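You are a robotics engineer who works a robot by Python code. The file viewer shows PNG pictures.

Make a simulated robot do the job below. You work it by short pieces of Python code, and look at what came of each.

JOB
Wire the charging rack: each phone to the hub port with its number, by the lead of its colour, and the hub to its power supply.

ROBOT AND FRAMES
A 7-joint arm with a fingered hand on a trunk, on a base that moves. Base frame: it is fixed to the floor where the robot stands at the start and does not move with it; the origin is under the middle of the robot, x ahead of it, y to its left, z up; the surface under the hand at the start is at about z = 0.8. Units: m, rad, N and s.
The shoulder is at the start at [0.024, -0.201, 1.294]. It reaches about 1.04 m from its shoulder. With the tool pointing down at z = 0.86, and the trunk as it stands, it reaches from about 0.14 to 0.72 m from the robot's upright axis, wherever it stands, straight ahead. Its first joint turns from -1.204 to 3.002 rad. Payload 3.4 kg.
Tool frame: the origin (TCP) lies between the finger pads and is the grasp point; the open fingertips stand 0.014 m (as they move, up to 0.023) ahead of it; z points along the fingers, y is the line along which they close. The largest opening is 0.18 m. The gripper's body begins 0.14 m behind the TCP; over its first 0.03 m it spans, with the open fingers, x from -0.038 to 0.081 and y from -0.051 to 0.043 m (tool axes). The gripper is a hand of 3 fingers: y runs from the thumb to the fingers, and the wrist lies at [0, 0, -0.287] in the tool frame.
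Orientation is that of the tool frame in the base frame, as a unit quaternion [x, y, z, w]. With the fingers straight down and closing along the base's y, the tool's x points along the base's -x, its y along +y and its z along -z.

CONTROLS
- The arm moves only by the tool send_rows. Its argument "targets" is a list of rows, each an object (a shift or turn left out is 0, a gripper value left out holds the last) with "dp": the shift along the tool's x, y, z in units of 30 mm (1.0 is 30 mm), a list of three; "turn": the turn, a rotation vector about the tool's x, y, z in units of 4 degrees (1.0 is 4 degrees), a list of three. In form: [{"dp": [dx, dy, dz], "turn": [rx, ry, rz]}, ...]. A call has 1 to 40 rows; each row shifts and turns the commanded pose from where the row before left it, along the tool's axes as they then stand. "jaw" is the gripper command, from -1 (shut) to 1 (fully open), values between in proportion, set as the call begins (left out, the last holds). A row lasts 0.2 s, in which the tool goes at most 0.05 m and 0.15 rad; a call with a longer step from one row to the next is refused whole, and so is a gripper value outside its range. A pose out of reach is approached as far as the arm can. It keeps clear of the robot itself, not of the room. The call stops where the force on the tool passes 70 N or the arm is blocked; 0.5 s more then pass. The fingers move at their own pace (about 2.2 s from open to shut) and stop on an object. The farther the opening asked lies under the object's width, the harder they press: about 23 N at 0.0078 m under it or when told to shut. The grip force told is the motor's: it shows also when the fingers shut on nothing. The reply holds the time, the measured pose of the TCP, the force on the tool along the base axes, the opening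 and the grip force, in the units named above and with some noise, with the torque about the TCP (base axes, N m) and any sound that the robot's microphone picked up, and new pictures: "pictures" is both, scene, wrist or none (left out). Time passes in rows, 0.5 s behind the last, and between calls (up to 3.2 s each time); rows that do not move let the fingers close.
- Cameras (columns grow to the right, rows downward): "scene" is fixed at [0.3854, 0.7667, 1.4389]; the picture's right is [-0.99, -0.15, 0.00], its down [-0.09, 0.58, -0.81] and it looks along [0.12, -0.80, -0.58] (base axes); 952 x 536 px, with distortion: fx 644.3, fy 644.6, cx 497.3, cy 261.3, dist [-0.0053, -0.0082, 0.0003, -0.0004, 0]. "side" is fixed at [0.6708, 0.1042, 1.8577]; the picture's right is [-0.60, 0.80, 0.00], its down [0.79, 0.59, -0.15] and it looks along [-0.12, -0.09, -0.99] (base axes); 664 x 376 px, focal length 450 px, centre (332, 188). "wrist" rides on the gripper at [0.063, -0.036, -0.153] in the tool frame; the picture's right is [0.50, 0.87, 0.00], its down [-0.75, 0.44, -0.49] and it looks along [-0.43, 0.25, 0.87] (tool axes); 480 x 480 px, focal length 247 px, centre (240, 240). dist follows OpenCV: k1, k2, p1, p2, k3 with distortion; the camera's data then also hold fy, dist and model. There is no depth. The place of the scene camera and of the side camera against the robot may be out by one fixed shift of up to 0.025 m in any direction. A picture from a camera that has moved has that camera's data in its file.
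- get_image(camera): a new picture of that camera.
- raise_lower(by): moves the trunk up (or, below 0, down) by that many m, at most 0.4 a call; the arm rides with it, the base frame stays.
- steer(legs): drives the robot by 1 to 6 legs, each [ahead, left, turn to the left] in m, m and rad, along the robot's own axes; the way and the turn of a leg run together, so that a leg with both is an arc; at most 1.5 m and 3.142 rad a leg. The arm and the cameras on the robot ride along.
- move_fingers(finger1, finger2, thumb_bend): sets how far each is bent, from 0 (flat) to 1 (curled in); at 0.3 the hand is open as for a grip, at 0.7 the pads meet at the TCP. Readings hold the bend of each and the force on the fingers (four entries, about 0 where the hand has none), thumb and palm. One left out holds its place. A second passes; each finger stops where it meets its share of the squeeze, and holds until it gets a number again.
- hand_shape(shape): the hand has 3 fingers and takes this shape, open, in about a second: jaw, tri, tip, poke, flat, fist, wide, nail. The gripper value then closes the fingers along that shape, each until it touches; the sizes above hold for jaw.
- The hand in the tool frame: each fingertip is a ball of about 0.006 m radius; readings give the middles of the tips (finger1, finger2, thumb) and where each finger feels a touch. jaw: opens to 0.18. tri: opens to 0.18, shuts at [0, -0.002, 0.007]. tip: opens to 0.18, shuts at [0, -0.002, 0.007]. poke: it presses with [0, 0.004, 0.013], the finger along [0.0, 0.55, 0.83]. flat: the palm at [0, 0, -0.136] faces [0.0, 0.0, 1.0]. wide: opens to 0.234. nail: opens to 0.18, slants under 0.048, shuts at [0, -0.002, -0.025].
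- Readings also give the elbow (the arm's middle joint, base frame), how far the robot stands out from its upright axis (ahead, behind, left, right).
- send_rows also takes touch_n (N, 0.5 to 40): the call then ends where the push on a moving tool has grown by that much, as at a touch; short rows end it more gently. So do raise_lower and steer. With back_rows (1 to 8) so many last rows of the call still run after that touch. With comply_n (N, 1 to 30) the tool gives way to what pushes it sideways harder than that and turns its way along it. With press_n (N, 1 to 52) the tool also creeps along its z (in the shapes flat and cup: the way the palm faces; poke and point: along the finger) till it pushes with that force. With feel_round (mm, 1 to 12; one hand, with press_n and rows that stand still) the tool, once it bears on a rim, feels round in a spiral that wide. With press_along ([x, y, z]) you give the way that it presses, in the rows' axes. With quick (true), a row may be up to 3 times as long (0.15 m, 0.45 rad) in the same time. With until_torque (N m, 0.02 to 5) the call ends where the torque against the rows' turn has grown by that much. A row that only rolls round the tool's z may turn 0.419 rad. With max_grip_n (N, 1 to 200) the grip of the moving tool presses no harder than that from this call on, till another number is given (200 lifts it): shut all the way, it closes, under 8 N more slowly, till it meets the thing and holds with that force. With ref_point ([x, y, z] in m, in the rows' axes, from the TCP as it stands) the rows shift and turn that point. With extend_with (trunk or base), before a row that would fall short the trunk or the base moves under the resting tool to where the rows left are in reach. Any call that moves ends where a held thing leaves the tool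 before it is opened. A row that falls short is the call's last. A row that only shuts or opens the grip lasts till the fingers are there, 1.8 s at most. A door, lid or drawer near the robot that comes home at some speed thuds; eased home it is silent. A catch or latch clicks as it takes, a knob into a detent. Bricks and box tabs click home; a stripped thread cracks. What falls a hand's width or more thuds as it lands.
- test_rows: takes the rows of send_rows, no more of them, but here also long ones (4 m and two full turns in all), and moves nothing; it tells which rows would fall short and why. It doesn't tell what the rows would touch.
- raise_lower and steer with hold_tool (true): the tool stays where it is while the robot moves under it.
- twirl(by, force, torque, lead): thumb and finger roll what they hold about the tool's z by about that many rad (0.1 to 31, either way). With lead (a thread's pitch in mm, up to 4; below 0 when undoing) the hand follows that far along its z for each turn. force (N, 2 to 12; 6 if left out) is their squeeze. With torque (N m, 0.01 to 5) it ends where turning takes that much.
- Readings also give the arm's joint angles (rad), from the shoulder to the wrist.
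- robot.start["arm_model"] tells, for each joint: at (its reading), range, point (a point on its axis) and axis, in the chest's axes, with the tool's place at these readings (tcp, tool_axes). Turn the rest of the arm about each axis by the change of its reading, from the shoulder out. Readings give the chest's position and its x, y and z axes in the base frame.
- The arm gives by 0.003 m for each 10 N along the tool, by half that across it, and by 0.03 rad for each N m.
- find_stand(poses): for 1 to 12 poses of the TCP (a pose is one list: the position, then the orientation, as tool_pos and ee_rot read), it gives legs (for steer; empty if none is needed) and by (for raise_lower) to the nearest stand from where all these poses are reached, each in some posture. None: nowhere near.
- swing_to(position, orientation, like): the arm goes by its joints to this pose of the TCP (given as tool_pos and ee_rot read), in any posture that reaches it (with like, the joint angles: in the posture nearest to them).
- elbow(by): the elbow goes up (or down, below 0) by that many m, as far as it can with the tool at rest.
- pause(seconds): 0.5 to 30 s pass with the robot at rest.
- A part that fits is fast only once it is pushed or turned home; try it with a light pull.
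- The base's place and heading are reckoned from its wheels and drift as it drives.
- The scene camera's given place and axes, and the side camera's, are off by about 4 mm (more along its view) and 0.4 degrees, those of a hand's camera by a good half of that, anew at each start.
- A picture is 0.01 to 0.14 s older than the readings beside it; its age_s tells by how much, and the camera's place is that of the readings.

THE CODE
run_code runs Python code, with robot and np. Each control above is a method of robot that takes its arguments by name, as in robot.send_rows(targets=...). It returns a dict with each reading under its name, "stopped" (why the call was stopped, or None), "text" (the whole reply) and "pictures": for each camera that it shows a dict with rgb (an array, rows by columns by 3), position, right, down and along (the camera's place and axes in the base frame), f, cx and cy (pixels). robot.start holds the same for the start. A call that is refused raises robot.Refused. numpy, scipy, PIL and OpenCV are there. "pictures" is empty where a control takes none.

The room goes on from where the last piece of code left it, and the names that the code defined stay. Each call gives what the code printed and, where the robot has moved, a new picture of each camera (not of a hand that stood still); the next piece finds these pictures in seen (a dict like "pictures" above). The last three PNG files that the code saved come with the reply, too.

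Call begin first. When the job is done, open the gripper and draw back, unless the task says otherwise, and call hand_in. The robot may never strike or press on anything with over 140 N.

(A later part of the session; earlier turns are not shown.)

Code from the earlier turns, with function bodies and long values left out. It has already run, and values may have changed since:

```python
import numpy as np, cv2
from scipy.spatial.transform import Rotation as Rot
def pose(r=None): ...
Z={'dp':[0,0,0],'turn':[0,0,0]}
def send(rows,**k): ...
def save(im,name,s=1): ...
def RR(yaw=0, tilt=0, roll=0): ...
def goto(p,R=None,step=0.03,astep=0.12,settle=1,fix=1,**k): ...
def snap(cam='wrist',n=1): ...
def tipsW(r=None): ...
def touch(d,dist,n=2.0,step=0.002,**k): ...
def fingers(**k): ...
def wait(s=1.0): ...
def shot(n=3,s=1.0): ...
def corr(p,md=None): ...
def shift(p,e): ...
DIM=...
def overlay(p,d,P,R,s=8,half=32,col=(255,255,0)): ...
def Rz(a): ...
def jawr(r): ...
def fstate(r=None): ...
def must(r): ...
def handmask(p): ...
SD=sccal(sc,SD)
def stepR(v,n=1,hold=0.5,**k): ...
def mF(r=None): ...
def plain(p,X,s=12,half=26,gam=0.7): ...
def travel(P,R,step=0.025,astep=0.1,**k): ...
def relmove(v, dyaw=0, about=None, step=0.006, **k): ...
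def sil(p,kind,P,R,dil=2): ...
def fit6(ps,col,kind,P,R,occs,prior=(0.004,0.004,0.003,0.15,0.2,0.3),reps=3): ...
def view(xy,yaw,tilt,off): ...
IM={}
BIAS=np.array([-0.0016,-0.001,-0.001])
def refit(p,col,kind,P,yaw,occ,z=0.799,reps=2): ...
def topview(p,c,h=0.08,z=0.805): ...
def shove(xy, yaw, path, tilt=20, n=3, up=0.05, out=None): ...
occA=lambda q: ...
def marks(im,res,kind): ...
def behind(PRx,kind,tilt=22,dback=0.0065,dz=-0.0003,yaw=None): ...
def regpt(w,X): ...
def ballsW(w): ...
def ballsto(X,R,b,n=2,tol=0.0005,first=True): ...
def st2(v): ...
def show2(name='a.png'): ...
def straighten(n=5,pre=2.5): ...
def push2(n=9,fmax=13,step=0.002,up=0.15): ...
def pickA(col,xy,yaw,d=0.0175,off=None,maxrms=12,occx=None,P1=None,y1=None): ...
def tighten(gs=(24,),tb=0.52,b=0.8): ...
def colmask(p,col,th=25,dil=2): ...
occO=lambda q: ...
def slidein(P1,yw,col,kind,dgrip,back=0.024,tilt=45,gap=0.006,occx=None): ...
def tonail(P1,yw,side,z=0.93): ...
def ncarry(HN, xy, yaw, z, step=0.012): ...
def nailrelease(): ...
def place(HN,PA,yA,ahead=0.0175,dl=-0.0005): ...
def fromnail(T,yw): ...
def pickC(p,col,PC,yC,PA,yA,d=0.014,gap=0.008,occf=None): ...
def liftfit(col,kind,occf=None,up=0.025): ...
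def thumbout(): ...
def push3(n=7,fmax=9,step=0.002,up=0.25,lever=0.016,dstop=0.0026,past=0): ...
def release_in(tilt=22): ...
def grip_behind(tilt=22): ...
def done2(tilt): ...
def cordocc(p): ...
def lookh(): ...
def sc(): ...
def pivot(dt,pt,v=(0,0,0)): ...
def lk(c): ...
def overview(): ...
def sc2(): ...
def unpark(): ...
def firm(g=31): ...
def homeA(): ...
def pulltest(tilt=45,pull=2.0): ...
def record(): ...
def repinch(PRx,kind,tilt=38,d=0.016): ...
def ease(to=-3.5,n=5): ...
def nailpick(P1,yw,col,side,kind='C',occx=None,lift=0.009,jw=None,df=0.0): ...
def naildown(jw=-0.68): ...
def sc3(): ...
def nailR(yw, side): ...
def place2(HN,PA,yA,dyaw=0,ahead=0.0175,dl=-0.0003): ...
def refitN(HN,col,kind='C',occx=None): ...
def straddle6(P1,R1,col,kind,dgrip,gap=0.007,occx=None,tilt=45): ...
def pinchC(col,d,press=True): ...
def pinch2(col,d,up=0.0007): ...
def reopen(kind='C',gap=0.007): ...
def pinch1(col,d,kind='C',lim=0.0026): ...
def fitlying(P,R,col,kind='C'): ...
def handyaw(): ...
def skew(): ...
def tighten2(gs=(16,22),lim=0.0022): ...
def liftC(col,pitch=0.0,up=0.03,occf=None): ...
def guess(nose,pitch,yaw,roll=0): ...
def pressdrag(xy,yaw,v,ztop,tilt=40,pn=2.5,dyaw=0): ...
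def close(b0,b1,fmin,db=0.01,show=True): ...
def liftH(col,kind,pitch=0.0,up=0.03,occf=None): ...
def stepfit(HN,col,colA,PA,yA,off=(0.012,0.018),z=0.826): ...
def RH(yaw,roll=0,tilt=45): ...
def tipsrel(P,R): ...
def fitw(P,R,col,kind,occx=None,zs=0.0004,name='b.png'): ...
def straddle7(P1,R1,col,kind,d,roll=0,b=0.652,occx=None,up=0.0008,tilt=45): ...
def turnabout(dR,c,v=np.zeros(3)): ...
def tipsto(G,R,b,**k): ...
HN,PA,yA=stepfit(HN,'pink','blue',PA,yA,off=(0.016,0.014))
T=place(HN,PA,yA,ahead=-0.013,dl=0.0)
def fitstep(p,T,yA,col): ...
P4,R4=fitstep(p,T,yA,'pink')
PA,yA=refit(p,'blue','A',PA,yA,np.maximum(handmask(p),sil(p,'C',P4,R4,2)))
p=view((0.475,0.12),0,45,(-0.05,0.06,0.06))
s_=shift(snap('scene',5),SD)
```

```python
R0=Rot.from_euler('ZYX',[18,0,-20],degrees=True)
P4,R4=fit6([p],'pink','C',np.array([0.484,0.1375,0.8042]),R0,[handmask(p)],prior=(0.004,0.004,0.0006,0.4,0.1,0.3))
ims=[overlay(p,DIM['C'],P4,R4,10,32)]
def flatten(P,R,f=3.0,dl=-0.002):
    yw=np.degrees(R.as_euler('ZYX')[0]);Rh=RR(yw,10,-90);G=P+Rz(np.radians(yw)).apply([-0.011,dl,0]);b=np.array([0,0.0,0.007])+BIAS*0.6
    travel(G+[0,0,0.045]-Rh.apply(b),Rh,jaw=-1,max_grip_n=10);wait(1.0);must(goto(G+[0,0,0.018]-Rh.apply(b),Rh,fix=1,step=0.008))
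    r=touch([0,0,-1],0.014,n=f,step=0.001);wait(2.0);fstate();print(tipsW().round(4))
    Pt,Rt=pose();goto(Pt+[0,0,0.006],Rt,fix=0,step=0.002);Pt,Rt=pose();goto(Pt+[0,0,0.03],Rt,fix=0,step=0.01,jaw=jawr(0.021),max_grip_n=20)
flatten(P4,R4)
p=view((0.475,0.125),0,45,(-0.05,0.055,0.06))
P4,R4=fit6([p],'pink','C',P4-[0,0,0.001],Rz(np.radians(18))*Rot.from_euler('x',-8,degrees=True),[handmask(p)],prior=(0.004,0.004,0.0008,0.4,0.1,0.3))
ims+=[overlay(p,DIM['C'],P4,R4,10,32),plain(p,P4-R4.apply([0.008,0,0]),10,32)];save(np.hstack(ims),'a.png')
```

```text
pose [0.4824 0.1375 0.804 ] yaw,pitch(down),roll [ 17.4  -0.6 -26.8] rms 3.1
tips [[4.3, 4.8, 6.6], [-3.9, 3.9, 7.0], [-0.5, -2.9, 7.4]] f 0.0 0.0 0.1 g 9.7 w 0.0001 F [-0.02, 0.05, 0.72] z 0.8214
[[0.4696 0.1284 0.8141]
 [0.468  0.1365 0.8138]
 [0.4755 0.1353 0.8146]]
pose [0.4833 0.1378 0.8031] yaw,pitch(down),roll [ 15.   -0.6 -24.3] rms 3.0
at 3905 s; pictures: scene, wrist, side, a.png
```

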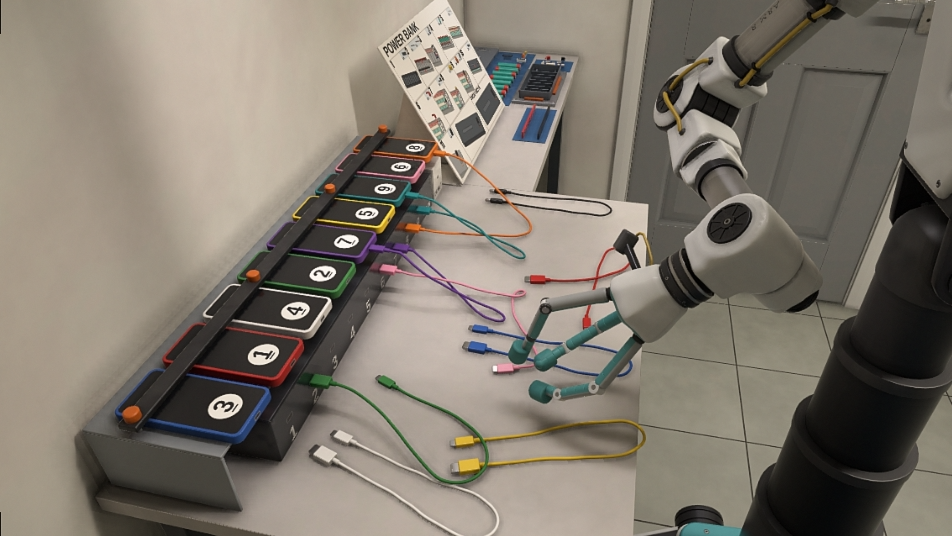

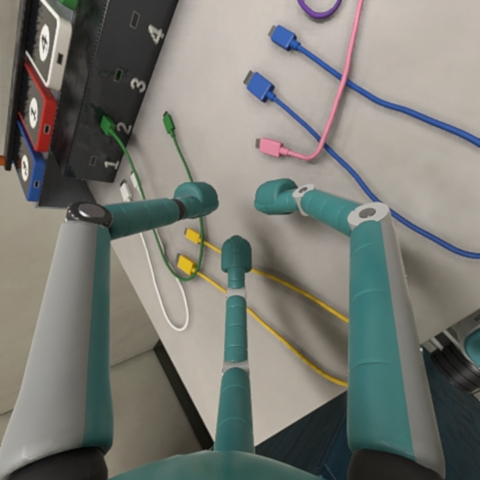

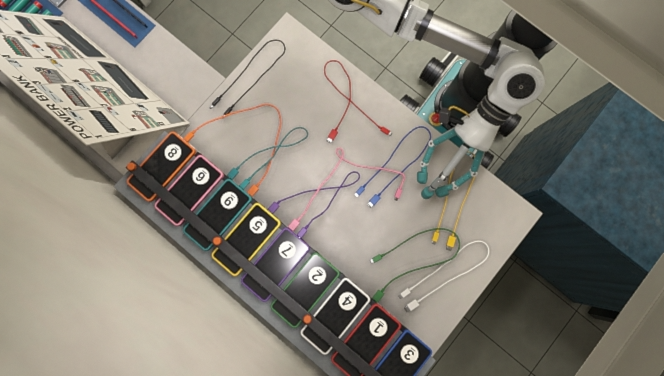

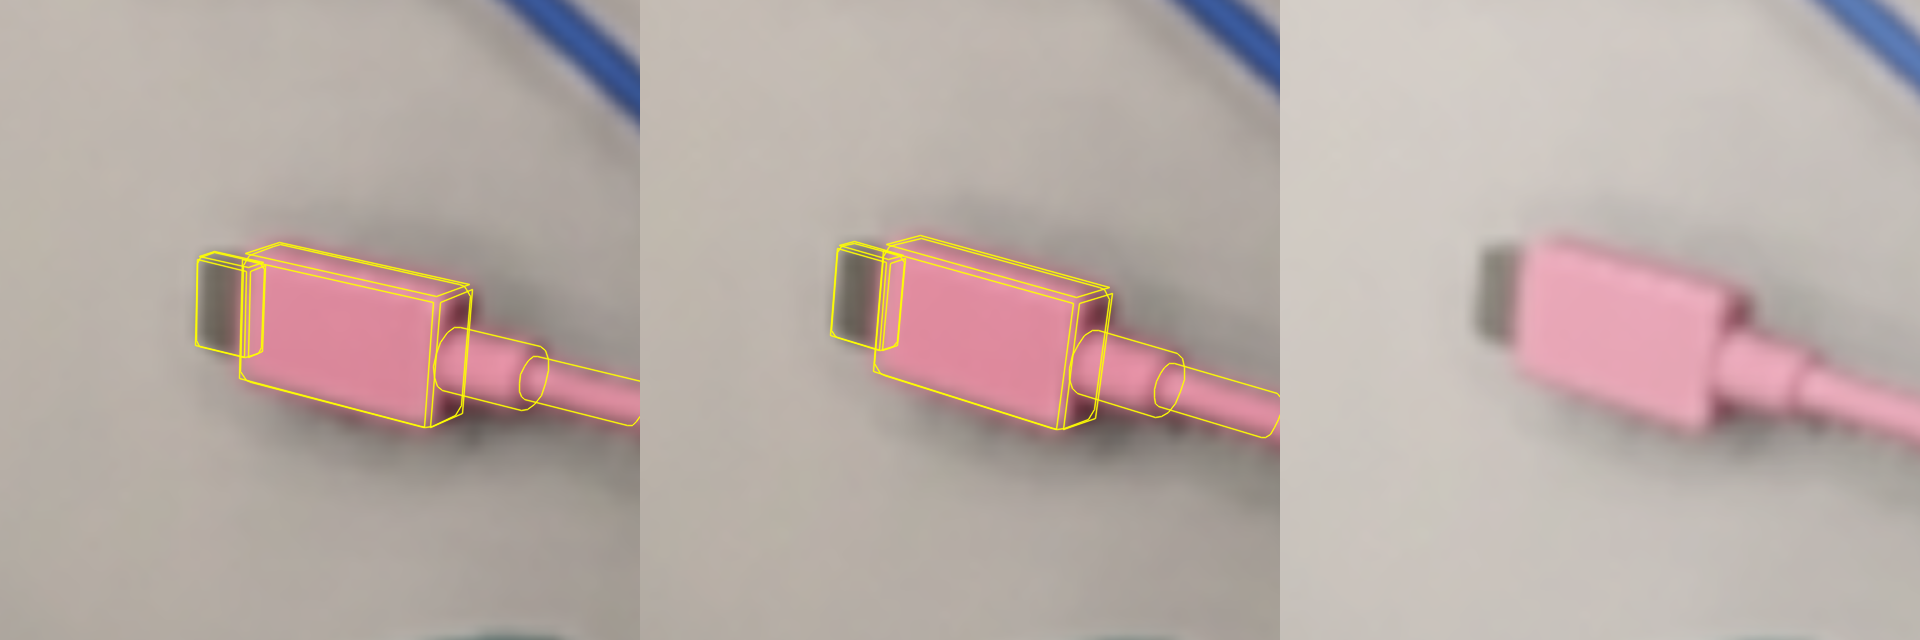

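```python
PA,yA=refit(p,'blue','A',np.array([0.528,0.099,0.8032]),np.radians(-6),handmask(p))
PC,yC=P4.copy(),R4.as_euler('ZYX')[0]
tonail(PC,yC,2)
HN=nailpick(PC+[-0.002,0.0,0],yC,'pink',2,df=-0.001)
relmove(np.array([0,0.0,0.016]),step=0.006)
HN,PA,yA=stepfit(HN,'pink','blue',PA,yA,off=(0.016,0.014))
```

```text
refit blue A [0.5274 0.0988] -5.7 rms 4.2
q [1.04, 0.52, -1.44, 2.11, 1.1, -1.68, -2.4] elbow [0.35, -0.21, 1.2]
refit pink C [0.4803 0.1386] 15.3 rms 3.3
recheck [1.5 0.1 0. ]
down True [0.8071 0.8075 0.8072]
tips [[13.9, 8.5, -24.7], [-15.0, 9.4, -25.1], [0.1, -16.8, -24.8]] f 0.1 0.0 4.2 g 0.1 w 0.0221 F [0.38, 0.03, 3.71] z 0.7821
tips [[12.7, 6.6, -25.6], [-11.3, 6.3, -25.8], [0.2, -12.9, -26.6]] f 6.7 3.1 5.3 g 5.2 w 0.0169 F [1.7, -0.03, 4.72] z 0.7799
tips [[12.7, 6.9, -26.1], [-11.3, 6.3, -25.8], [0.0, -13.7, -26.3]] f 5.2 3.0 2.6 g 5.0 w 0.0168 F [0.26, 0.11, 0.18] z 0.7879
[[0.0085, 0.0041, -0.0243], [-0.0059, 0.0084, -0.0267], [0.0035, -0.0107, -0.0236]]
pose [0.4798 0.1397 0.8105] yaw,pitch(down),roll [19.2  3.2 -1.4] rms 3.5
tips [[11.8, 8.4, -25.5], [-10.6, 6.0, -24.8], [0.0, -13.7, -26.3]] f 5.0 3.0 2.3 g 5.2 w 0.0164 F [1.1, -0.4, -0.1] z 0.8045
pose [0.5447 0.111  0.8265] yaw,pitch(down),roll [-6.8  3.5 -1.4] rms 3.3
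refit blue A [0.5251 0.0976] -6.1 rms 4.5
at 3933 s; pictures: scene, wrist, side, a.png, b.png
```

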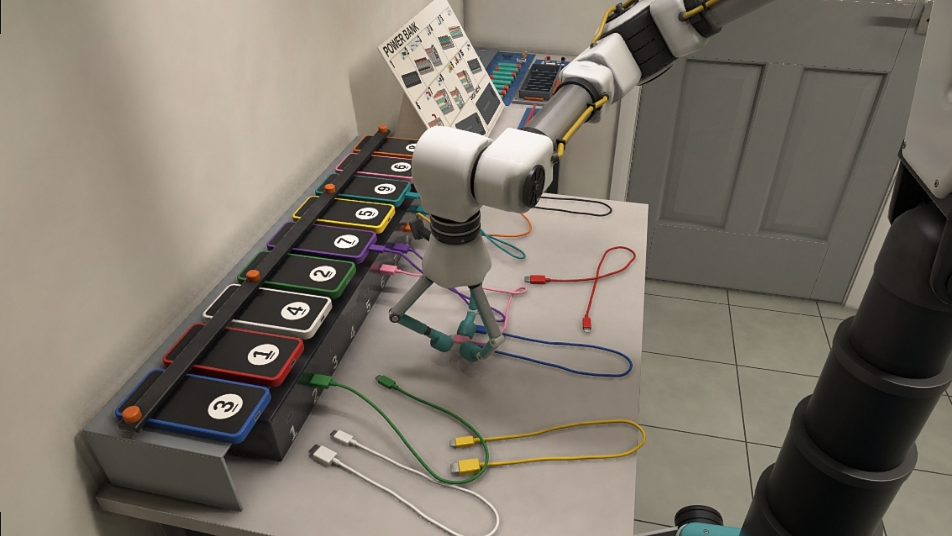

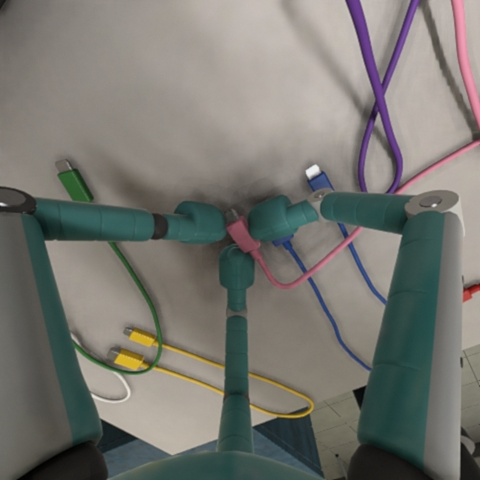

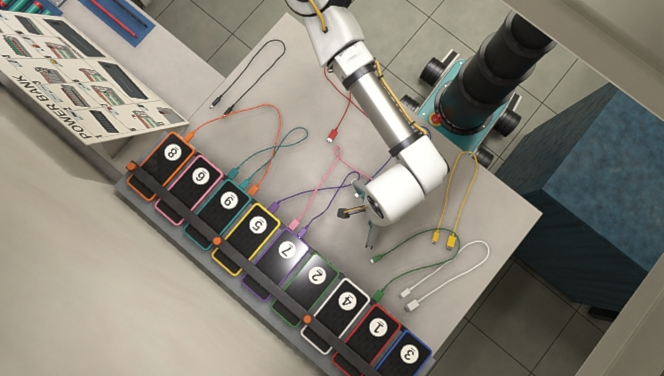

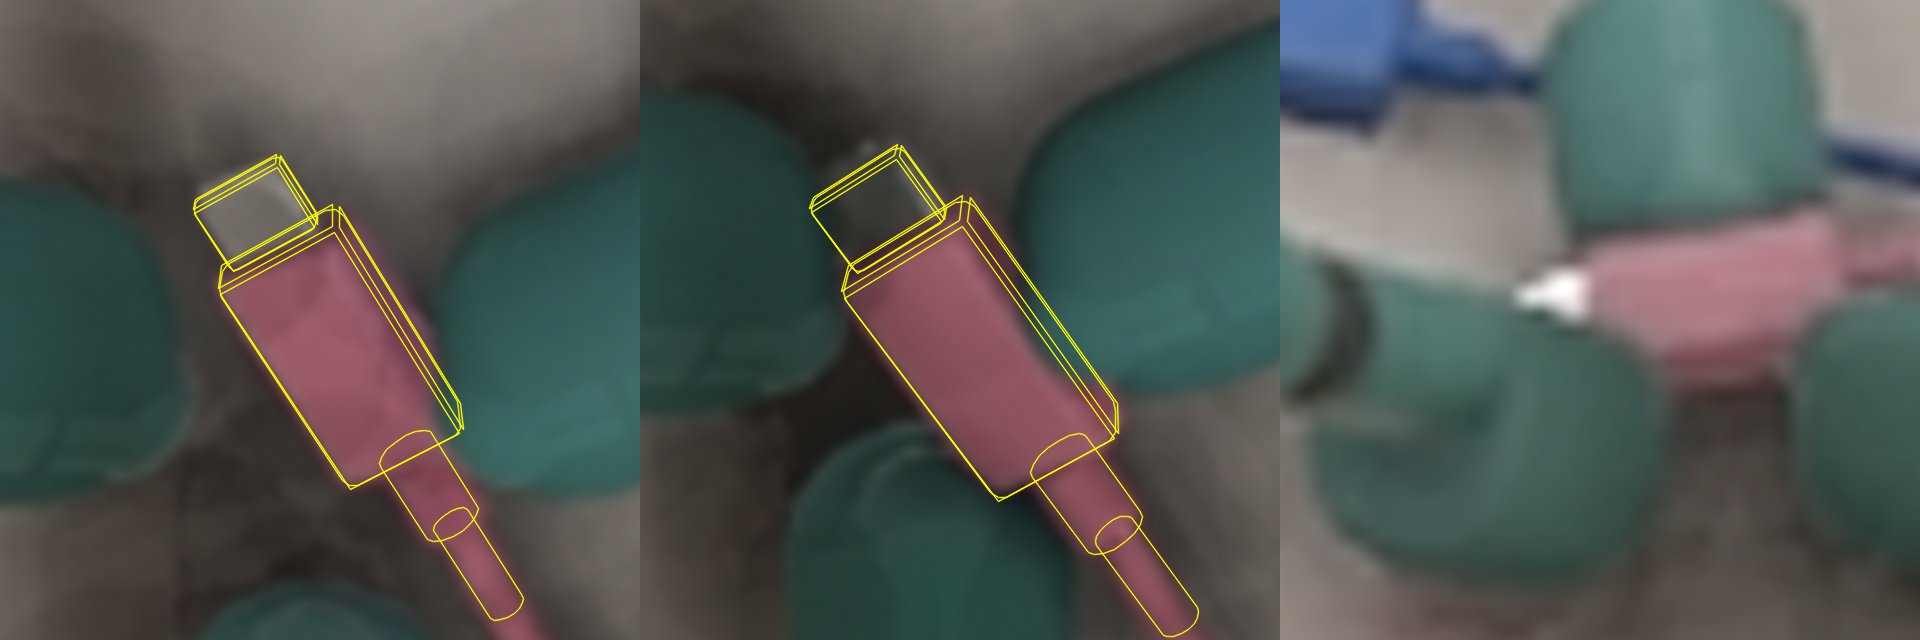

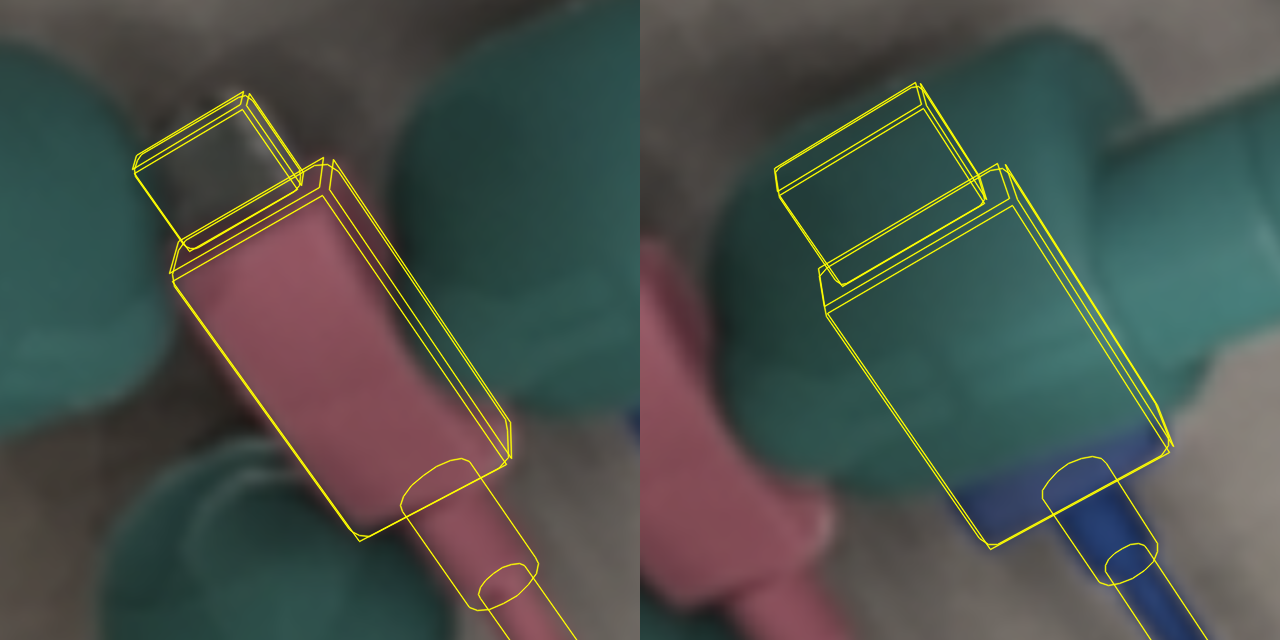

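```python
def nailrelease2(c):
    r=touch([0,0,-1],0.012,n=0.8,step=0.0008);F=mF(wait(0.5));print('on step',r['stopped'] is not None,tipsW()[:,2].round(4));fstate()
    stepR([0,0,0.0008]);ims=[plain(corr(shot(1,0.5)),c,8,40)]
    send([Z]*4,jaw=-0.78);fstate();ims.append(plain(corr(shot(1,0.5)),c,8,40))
    P,R=pose();goto(P+[0,0,0.010],R,fix=0,step=0.002);ims.append(plain(corr(shot(1,0.5)),c,8,40));P,R=pose();goto(P+[0,0,0.03],R,fix=0,step=0.008);save(np.hstack(ims),'b.png')
T=place(HN,PA,yA,ahead=-0.0095,dl=-0.001)
nailrelease2(np.r_[T[:2],0.81]-[0.01,0,0]);p=fromnail(T,yA)
P4,R4=fitstep(p,T,yA,'pink')
PA,yA=refit(p,'blue','A',PA,yA,np.maximum(handmask(p),sil(p,'C',P4,R4,2)));print((Rz(-yA).apply(P4-PA)*1000).round(1))
```

```text
tips [[13.8, 8.6, -25.5], [-11.1, 7.1, -25.1], [0.0, -13.7, -26.3]] f 4.6 2.6 2.3 g 5.7 w 0.0163 F [-0.4, 0.5, 0.7] z 0.7958
off [ 0.2 -2.9  0. ]
on step True [0.8154 0.815  0.8163]
tips [[13.2, 8.3, -25.5], [-11.1, 7.1, -25.1], [0.0, -13.7, -26.3]] f 4.8 2.9 2.4 g 5.2 w 0.0167 F [-0.15, -0.21, 0.39] z 0.7899
tips [[13.7, 8.3, -25.9], [-11.9, 6.5, -25.9], [-0.3, -15.0, -26.2]] f 0.4 0.3 0.1 g 0.1 w 0.0197 F [-0.16, 0.11, -0.12] z 0.7897
pose [0.5168 0.0903 0.8103] yaw,pitch(down),roll [-19.8  -7.2 -13.1] rms 7.3
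pose [0.5164 0.0904 0.8107] yaw,pitch(down),roll [-19.4  -5.3 -14.9] rms 6.8
refit blue A [0.5264 0.0998] -5.5 rms 3.6
[ -9.  -10.3   8.2]
at 3957 s; pictures: scene, wrist, side, b.png, a.png, c.png
```

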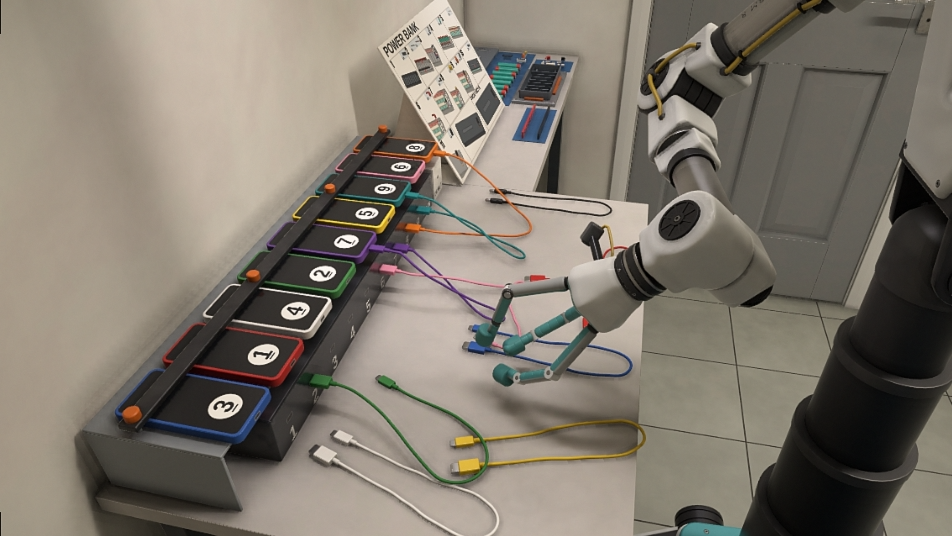

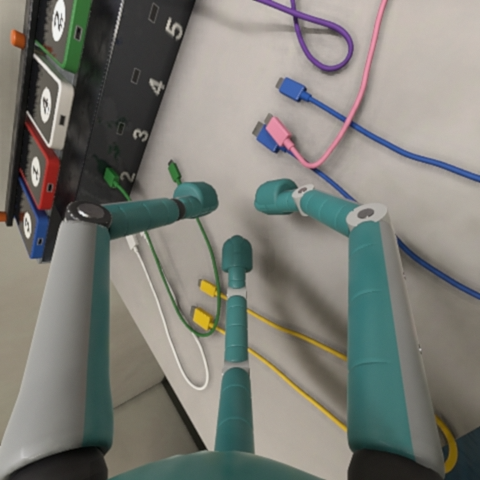

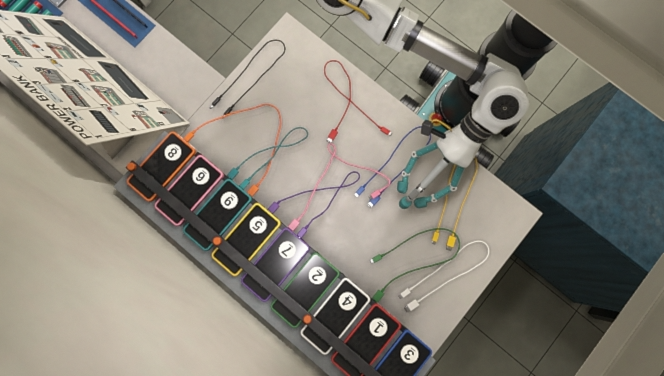

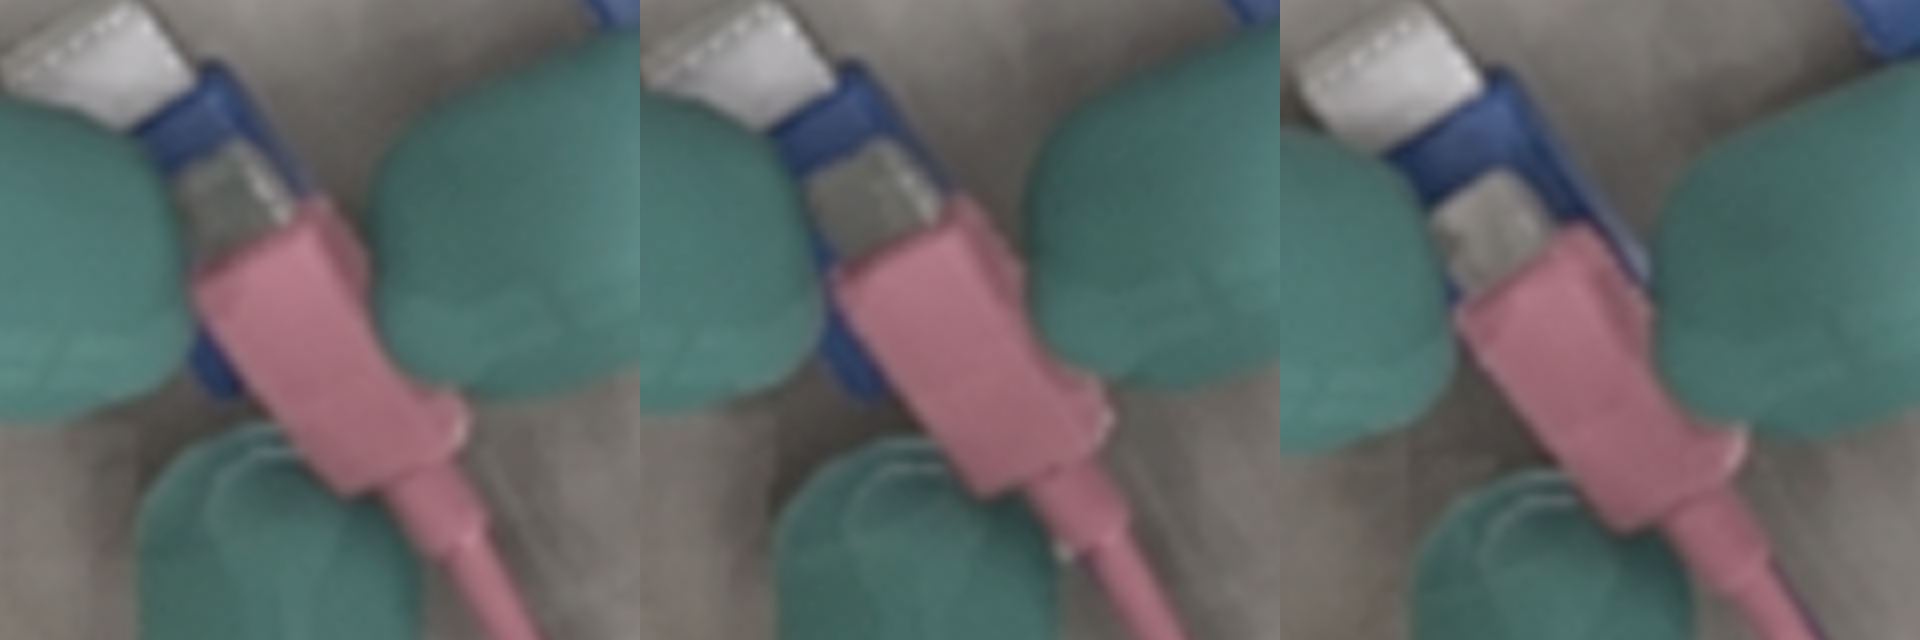

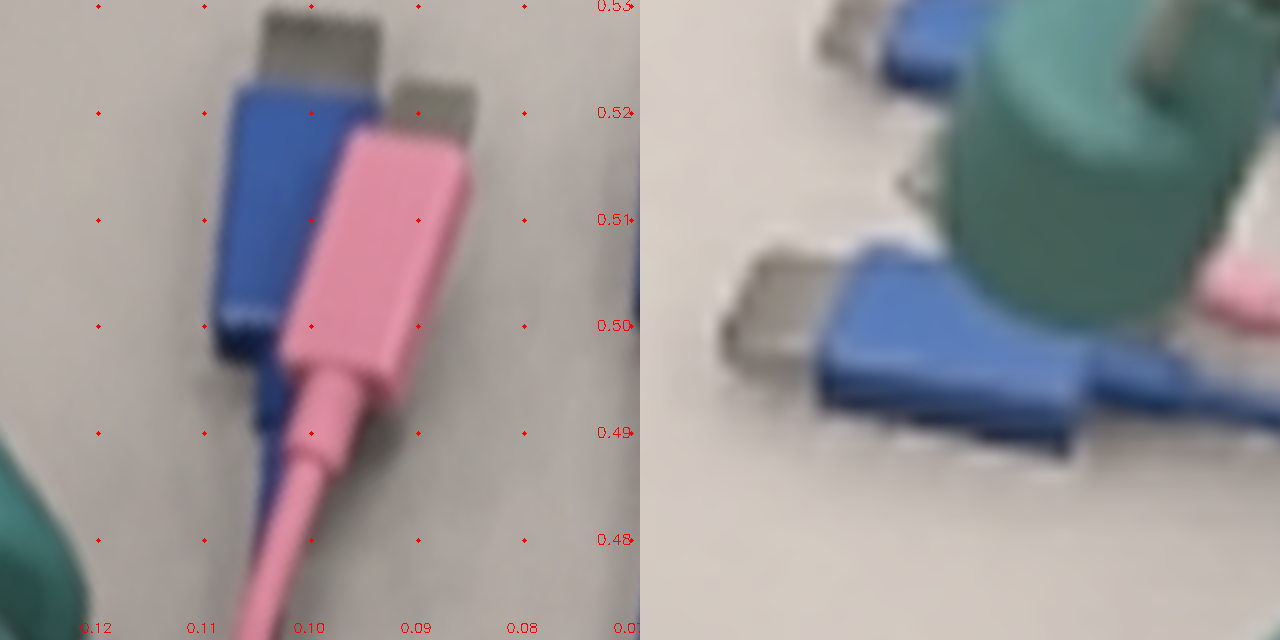

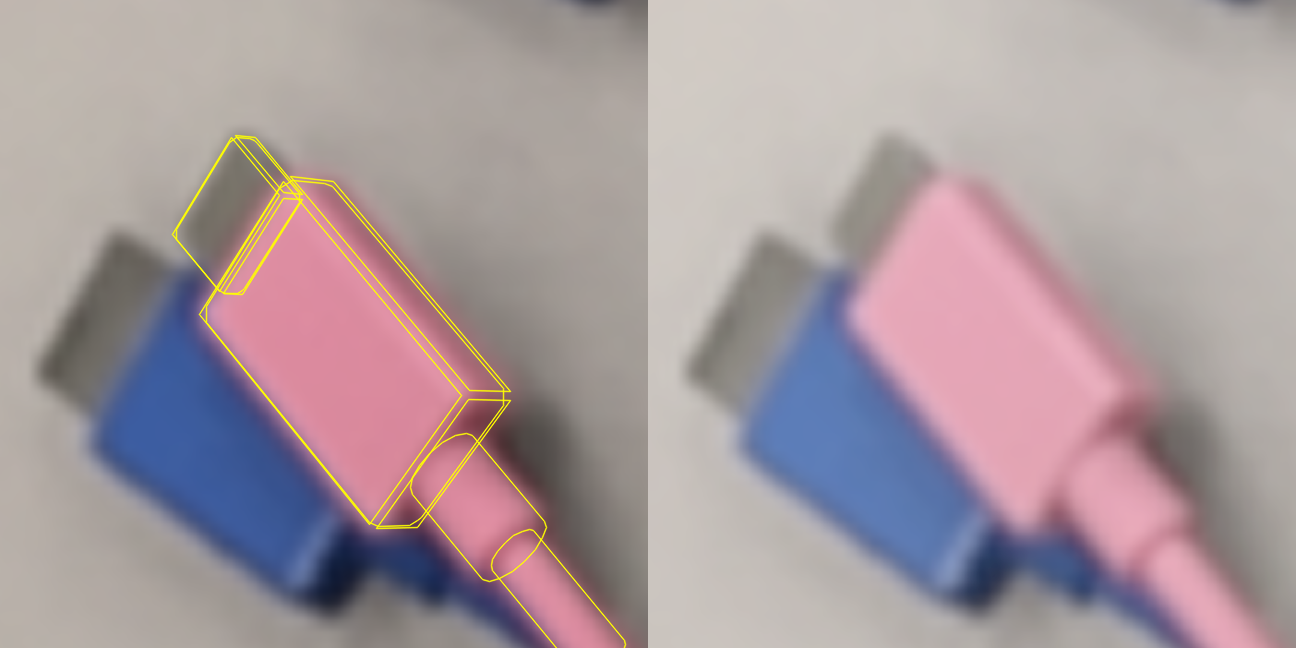

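```python
R=RH(-10);send([Z],max_grip_n=24)
for i in range(3): fingers(finger1=0.64,finger2=0.64,thumb_bend=0.0)
G=np.array([0.5075,0.0785])+Rz(np.radians(-10)).apply([0,0.0172,0])[:2]
tipsto([G[0],G[1],0.835],R,0.64,fix=0,step=0.012);tipsto([G[0],G[1],0.8142],R,0.64,fix=1,step=0.003)
P5,R5,t=fitw(P4,R4,'pink','C',name='a.png')
r=touch([0.1,1,0],-t[0,1]-0.0111+0.0085,n=2,step=0.0015);wait(0.5);print(r['stopped']);P5,R5,t=fitw(P5+[0,0.008,0],Rz(0.25)*R5,'pink','C',name='b.png')
relmove(np.array([0,-0.004,0]),step=0.002);P5,R5,t=fitw(P5,R5,'pink','C',name='c.png')
```

```text
pose [0.5163 0.089  0.8113] yaw,pitch(down),roll [-21.7  -4.9  -3.3] rms 7.1
tips in plug frame [[-2.7, -13.9, 2.1], [-9.7, 19.3, 4.2]] tip z [0.8131 0.8127]
   HEARD thud at 3968.0
None
pose [0.5207 0.1004 0.8118] yaw,pitch(down),roll [-2.9 -4.5  3.1] rms 5.9
tips in plug frame [[-11.2, -10.7, 5.0], [-8.5, 22.9, 1.2]] tip z [0.8145 0.8128]
pose [0.5221 0.098  0.812 ] yaw,pitch(down),roll [-3.3 -2.5  3.5] rms 5.4
tips in plug frame [[-10.6, -11.8, 5.7], [-8.1, 21.7, 1.8]] tip z [0.8156 0.8139]
at 3973 s; pictures: scene, wrist, side, a.png, b.png, c.png
```

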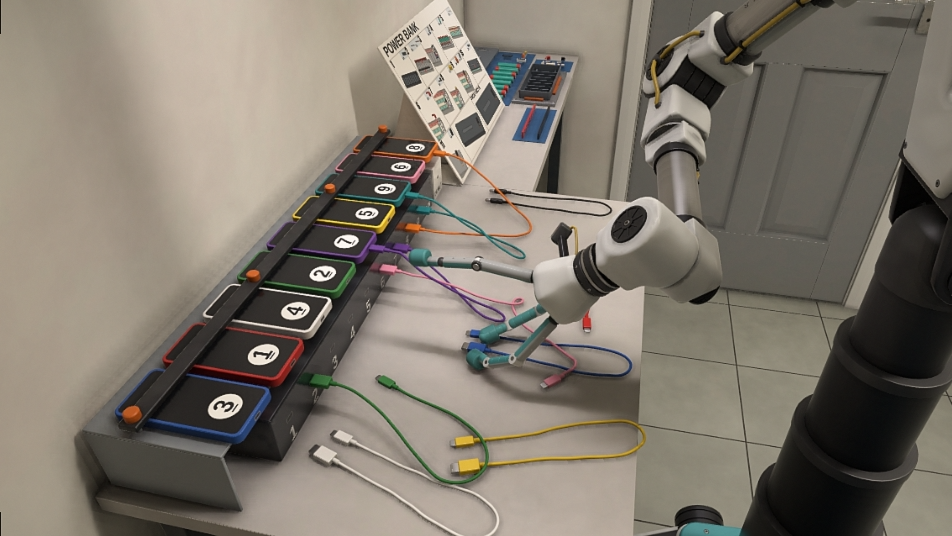

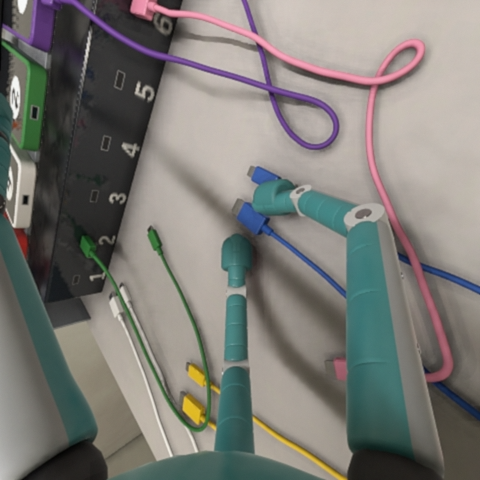

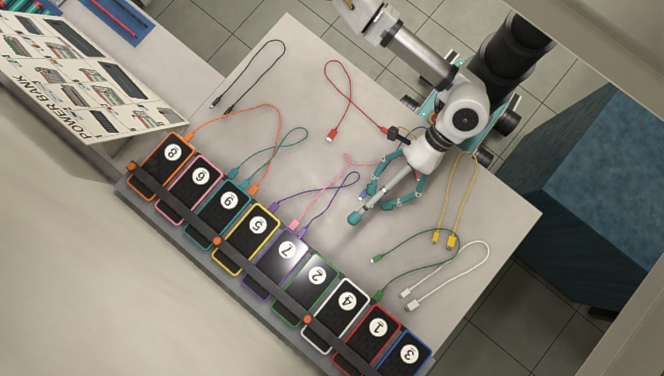

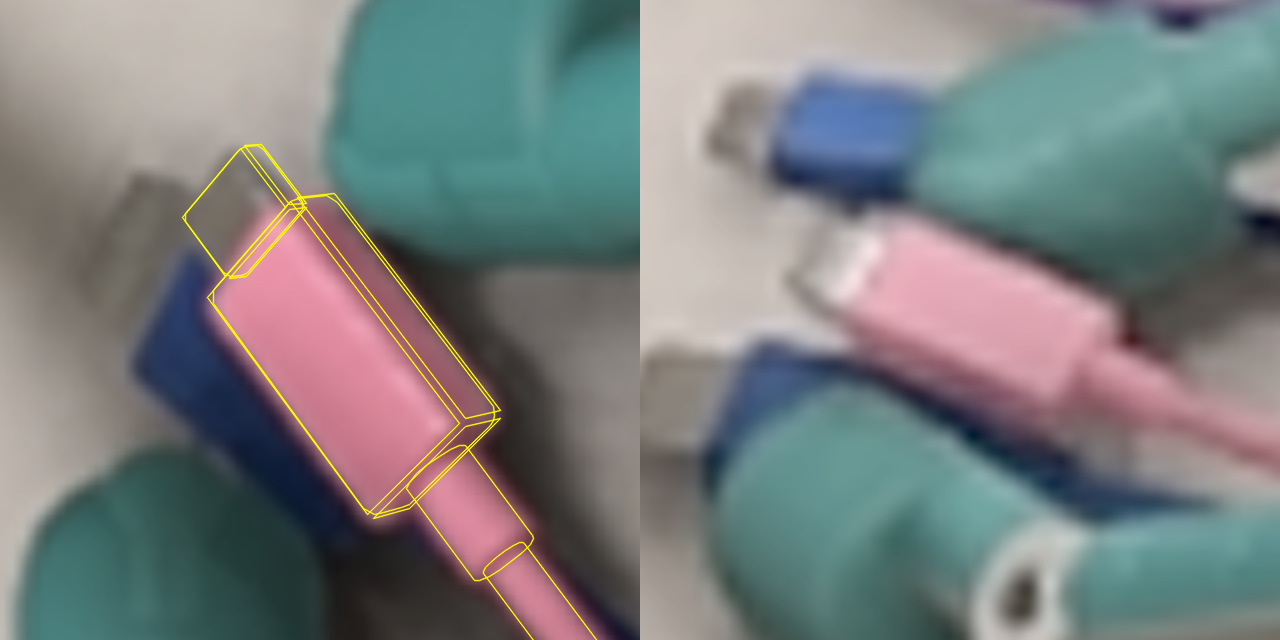

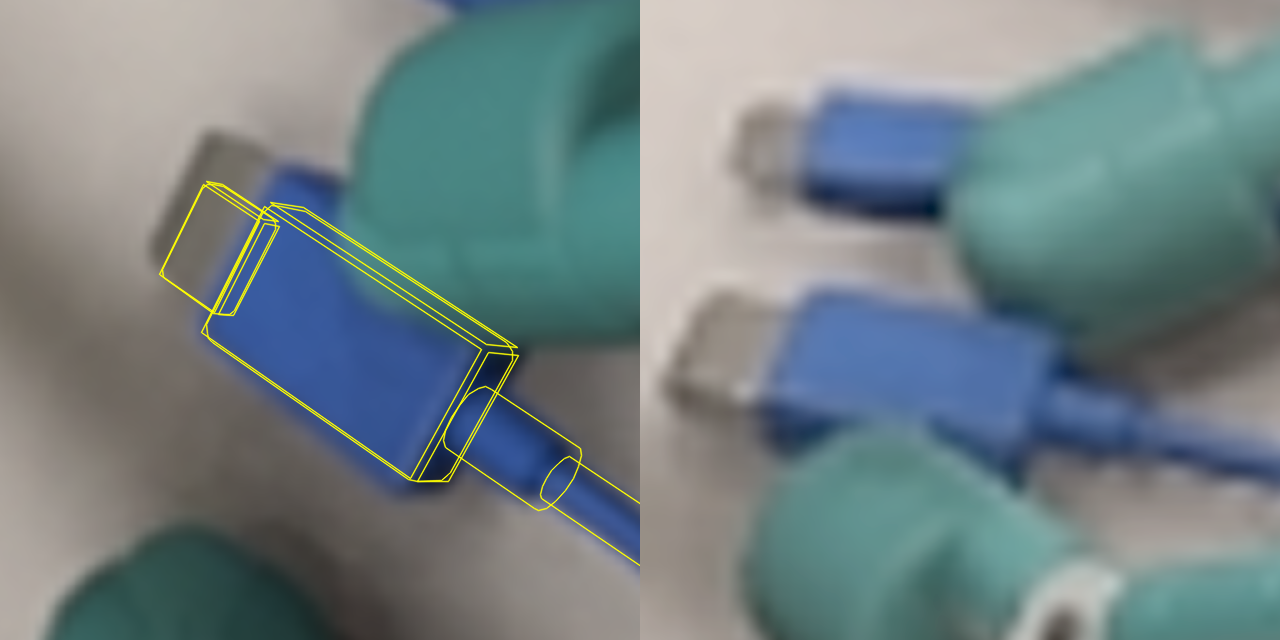

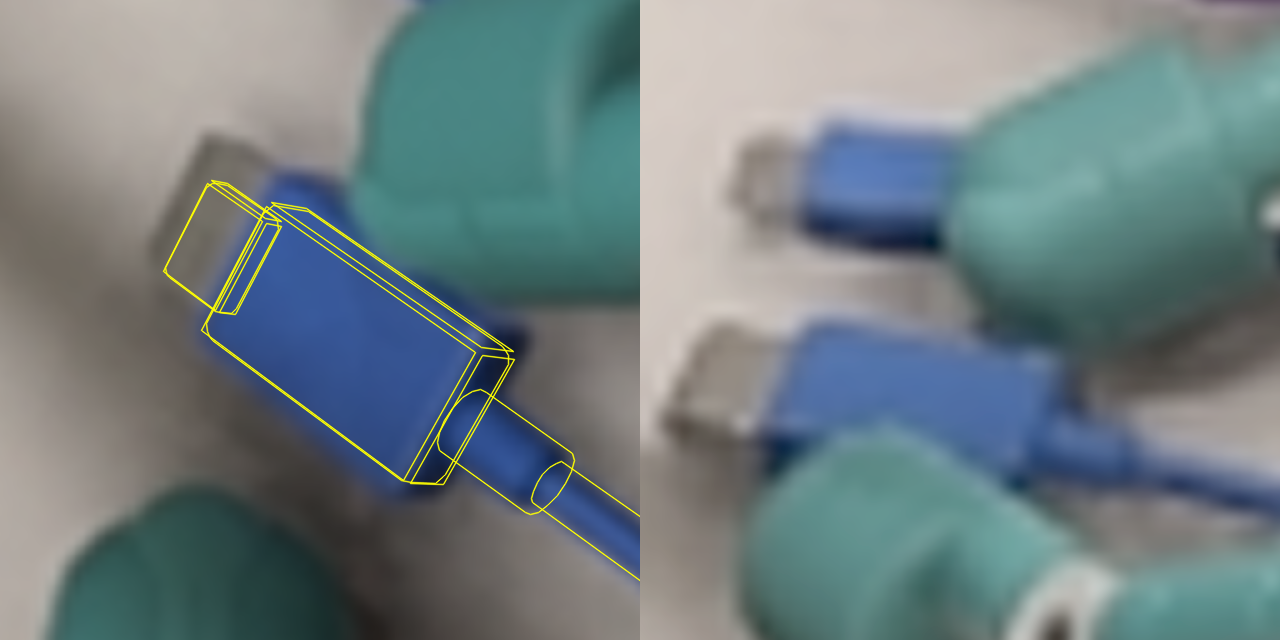

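```python
P,R=pose();goto(P+[0,0,0.035],R,fix=0,step=0.008)
p=view((0.42,0.16),20,45,(-0.05,0.055,0.06));s_=shift(snap('scene',5),SD)
save(np.hstack([topview(p,np.array([0.42,0.14]),0.12,0.804),plain(s_,np.array([0.42,0.15,0.803]),10,32),plain(s_,np.array([0.62,-0.03,0.84]),5,64)]),'a.png')
```

```text
at 3979 s; pictures: scene, wrist, side, a.png
```

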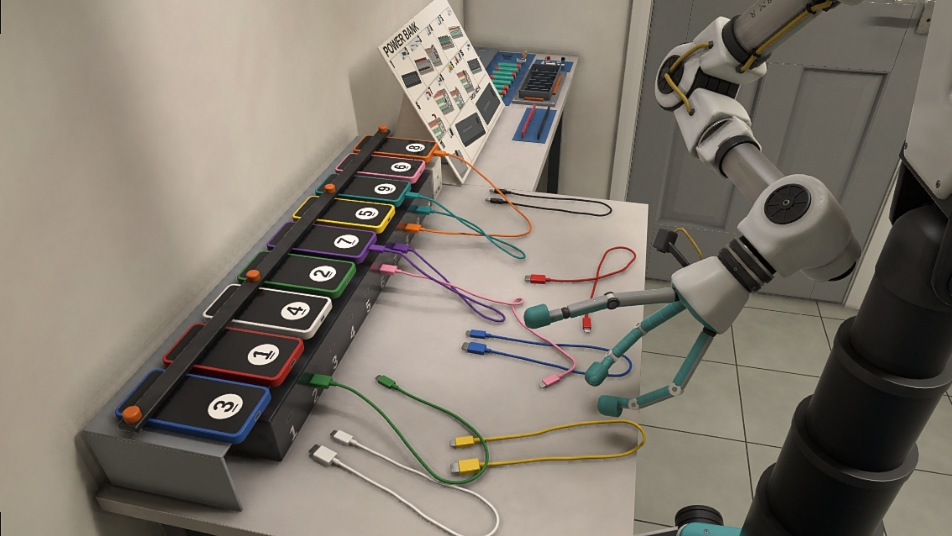

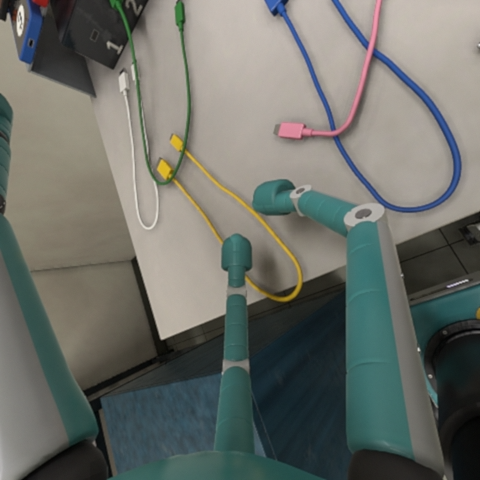

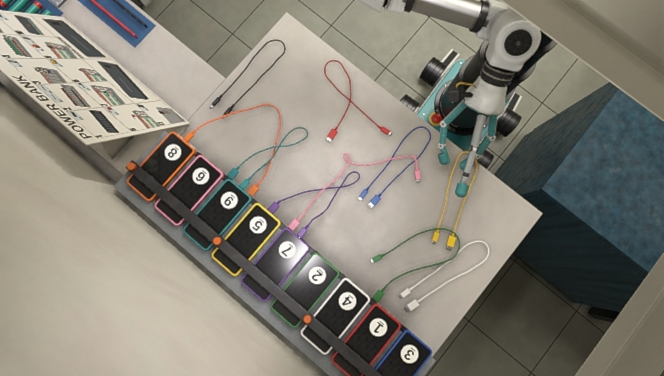

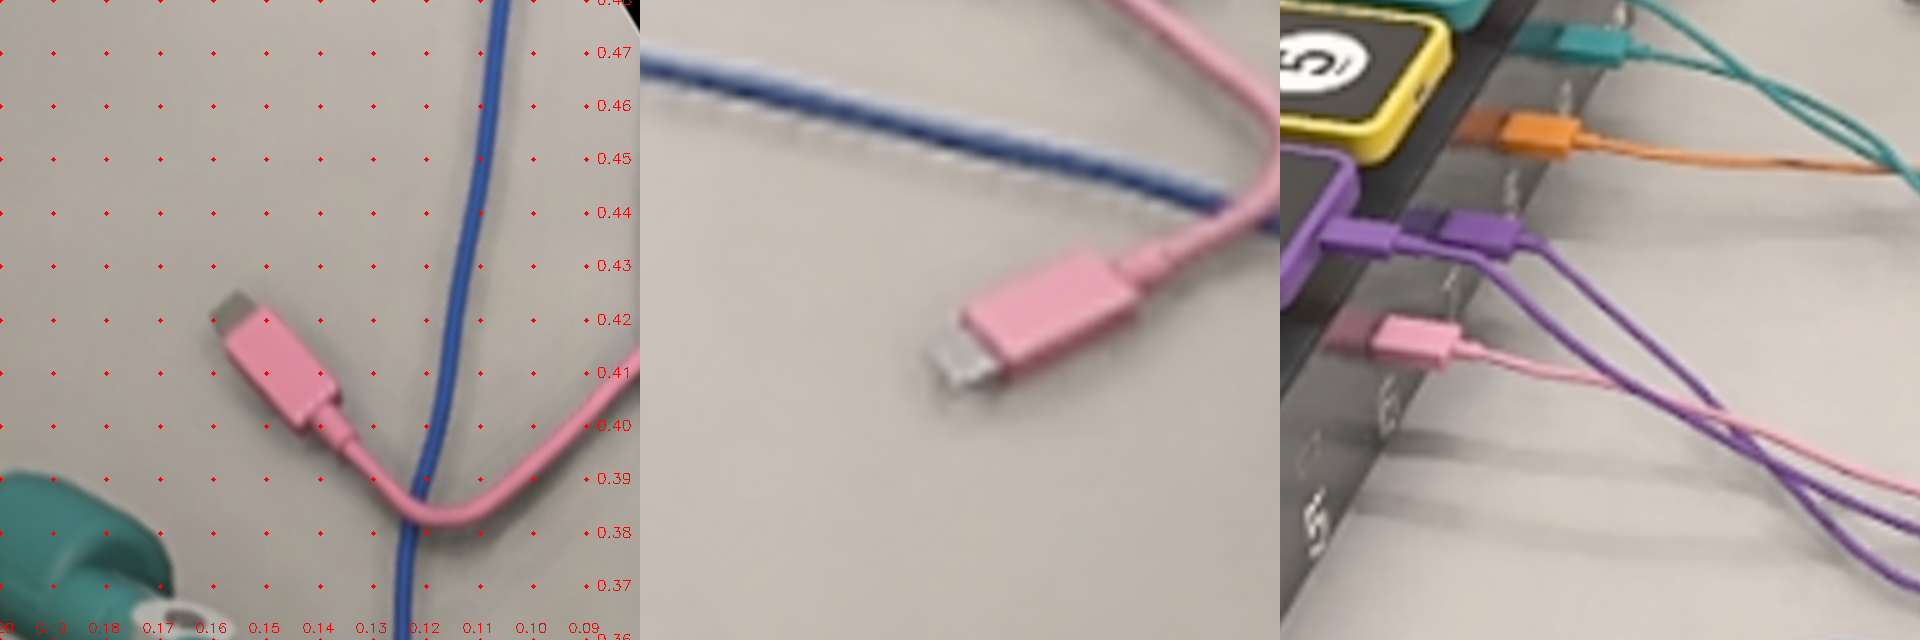

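```python
R0=Rot.from_euler('ZYX',[40,3,0],degrees=True)
P4,R4=fit6([p],'pink','C',np.array([0.4185,0.1535,0.8026]),R0,[handmask(p)],prior=(0.004,0.004,0.0006,0.4,0.1,0.3))
PC,yC=P4.copy(),R4.as_euler('ZYX')[0]
tonail(PC,yC,1)
HN=nailpick(PC+[-0.001,0.0,0],yC,'pink',1,df=0.0)
relmove(np.array([0,0.0,0.016]),step=0.006)
ncarry(HN,(0.49,0.135),15,0.828,step=0.01)
HN,PA,yA=stepfit(HN,'pink','blue',PA,yA,off=(0.016,0.014))
```

```text
pose [0.419  0.1539 0.8026] yaw,pitch(down),roll [41.1  2.1  1.2] rms 3.2
q [0.93, 0.5, -1.43, 2.25, 1.01, -1.77, -1.69] elbow [0.33, -0.2, 1.17]
refit pink C [0.415  0.1539] 41.1 rms 3.0
recheck [-3.   1.4  0. ]
down True [0.8076 0.8072 0.8069]
tips [[14.9, 9.1, -25.6], [-14.7, 8.6, -25.2], [0.3, -16.0, -24.4]] f 0.1 0.0 5.0 g 0.0 w 0.0223 F [0.64, -0.22, 3.13] z 0.7819
tips [[11.0, 4.5, -26.4], [-11.9, 6.1, -25.9], [0.2, -9.9, -26.8]] f 4.1 7.0 2.9 g 5.1 w 0.0146 F [0.17, -0.21, 5.03] z 0.7808
tips [[10.1, 4.6, -25.4], [-12.2, 6.2, -24.8], [0.1, -11.8, -26.7]] f 2.4 3.1 1.0 g 3.7 w 0.0123 F [0.1, 0.03, -0.12] z 0.787
[[0.0065, 0.0053, -0.0251], [-0.0087, 0.0039, -0.0255], [-0.0034, -0.0091, -0.0254]]
pose [0.412  0.1588 0.8094] yaw,pitch(down),roll [60.4  4.1 -4. ] rms 12.6
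tips [[11.5, 4.9, -25.7], [-12.2, 6.2, -24.8], [0.1, -11.8, -26.7]] f 2.5 3.3 1.1 g 3.4 w 0.0123 F [-0.2, -0.5, 0.6] z 0.806
tips [[11.5, 4.9, -25.7], [-12.2, 6.2, -24.8], [0.1, -11.8, -26.7]] f 2.5 3.3 1.1 g 3.7 w 0.0123 F [-0.5, 0.1, -0.6] z 0.8053
pose [0.5419 0.112  0.8289] yaw,pitch(down),roll [-5.1  4.6 -6.1] rms 9.8
refit blue A [0.5273 0.1016] -4.7 rms 3.5
at 4009 s; pictures: scene, wrist, side, a.png, b.png
```

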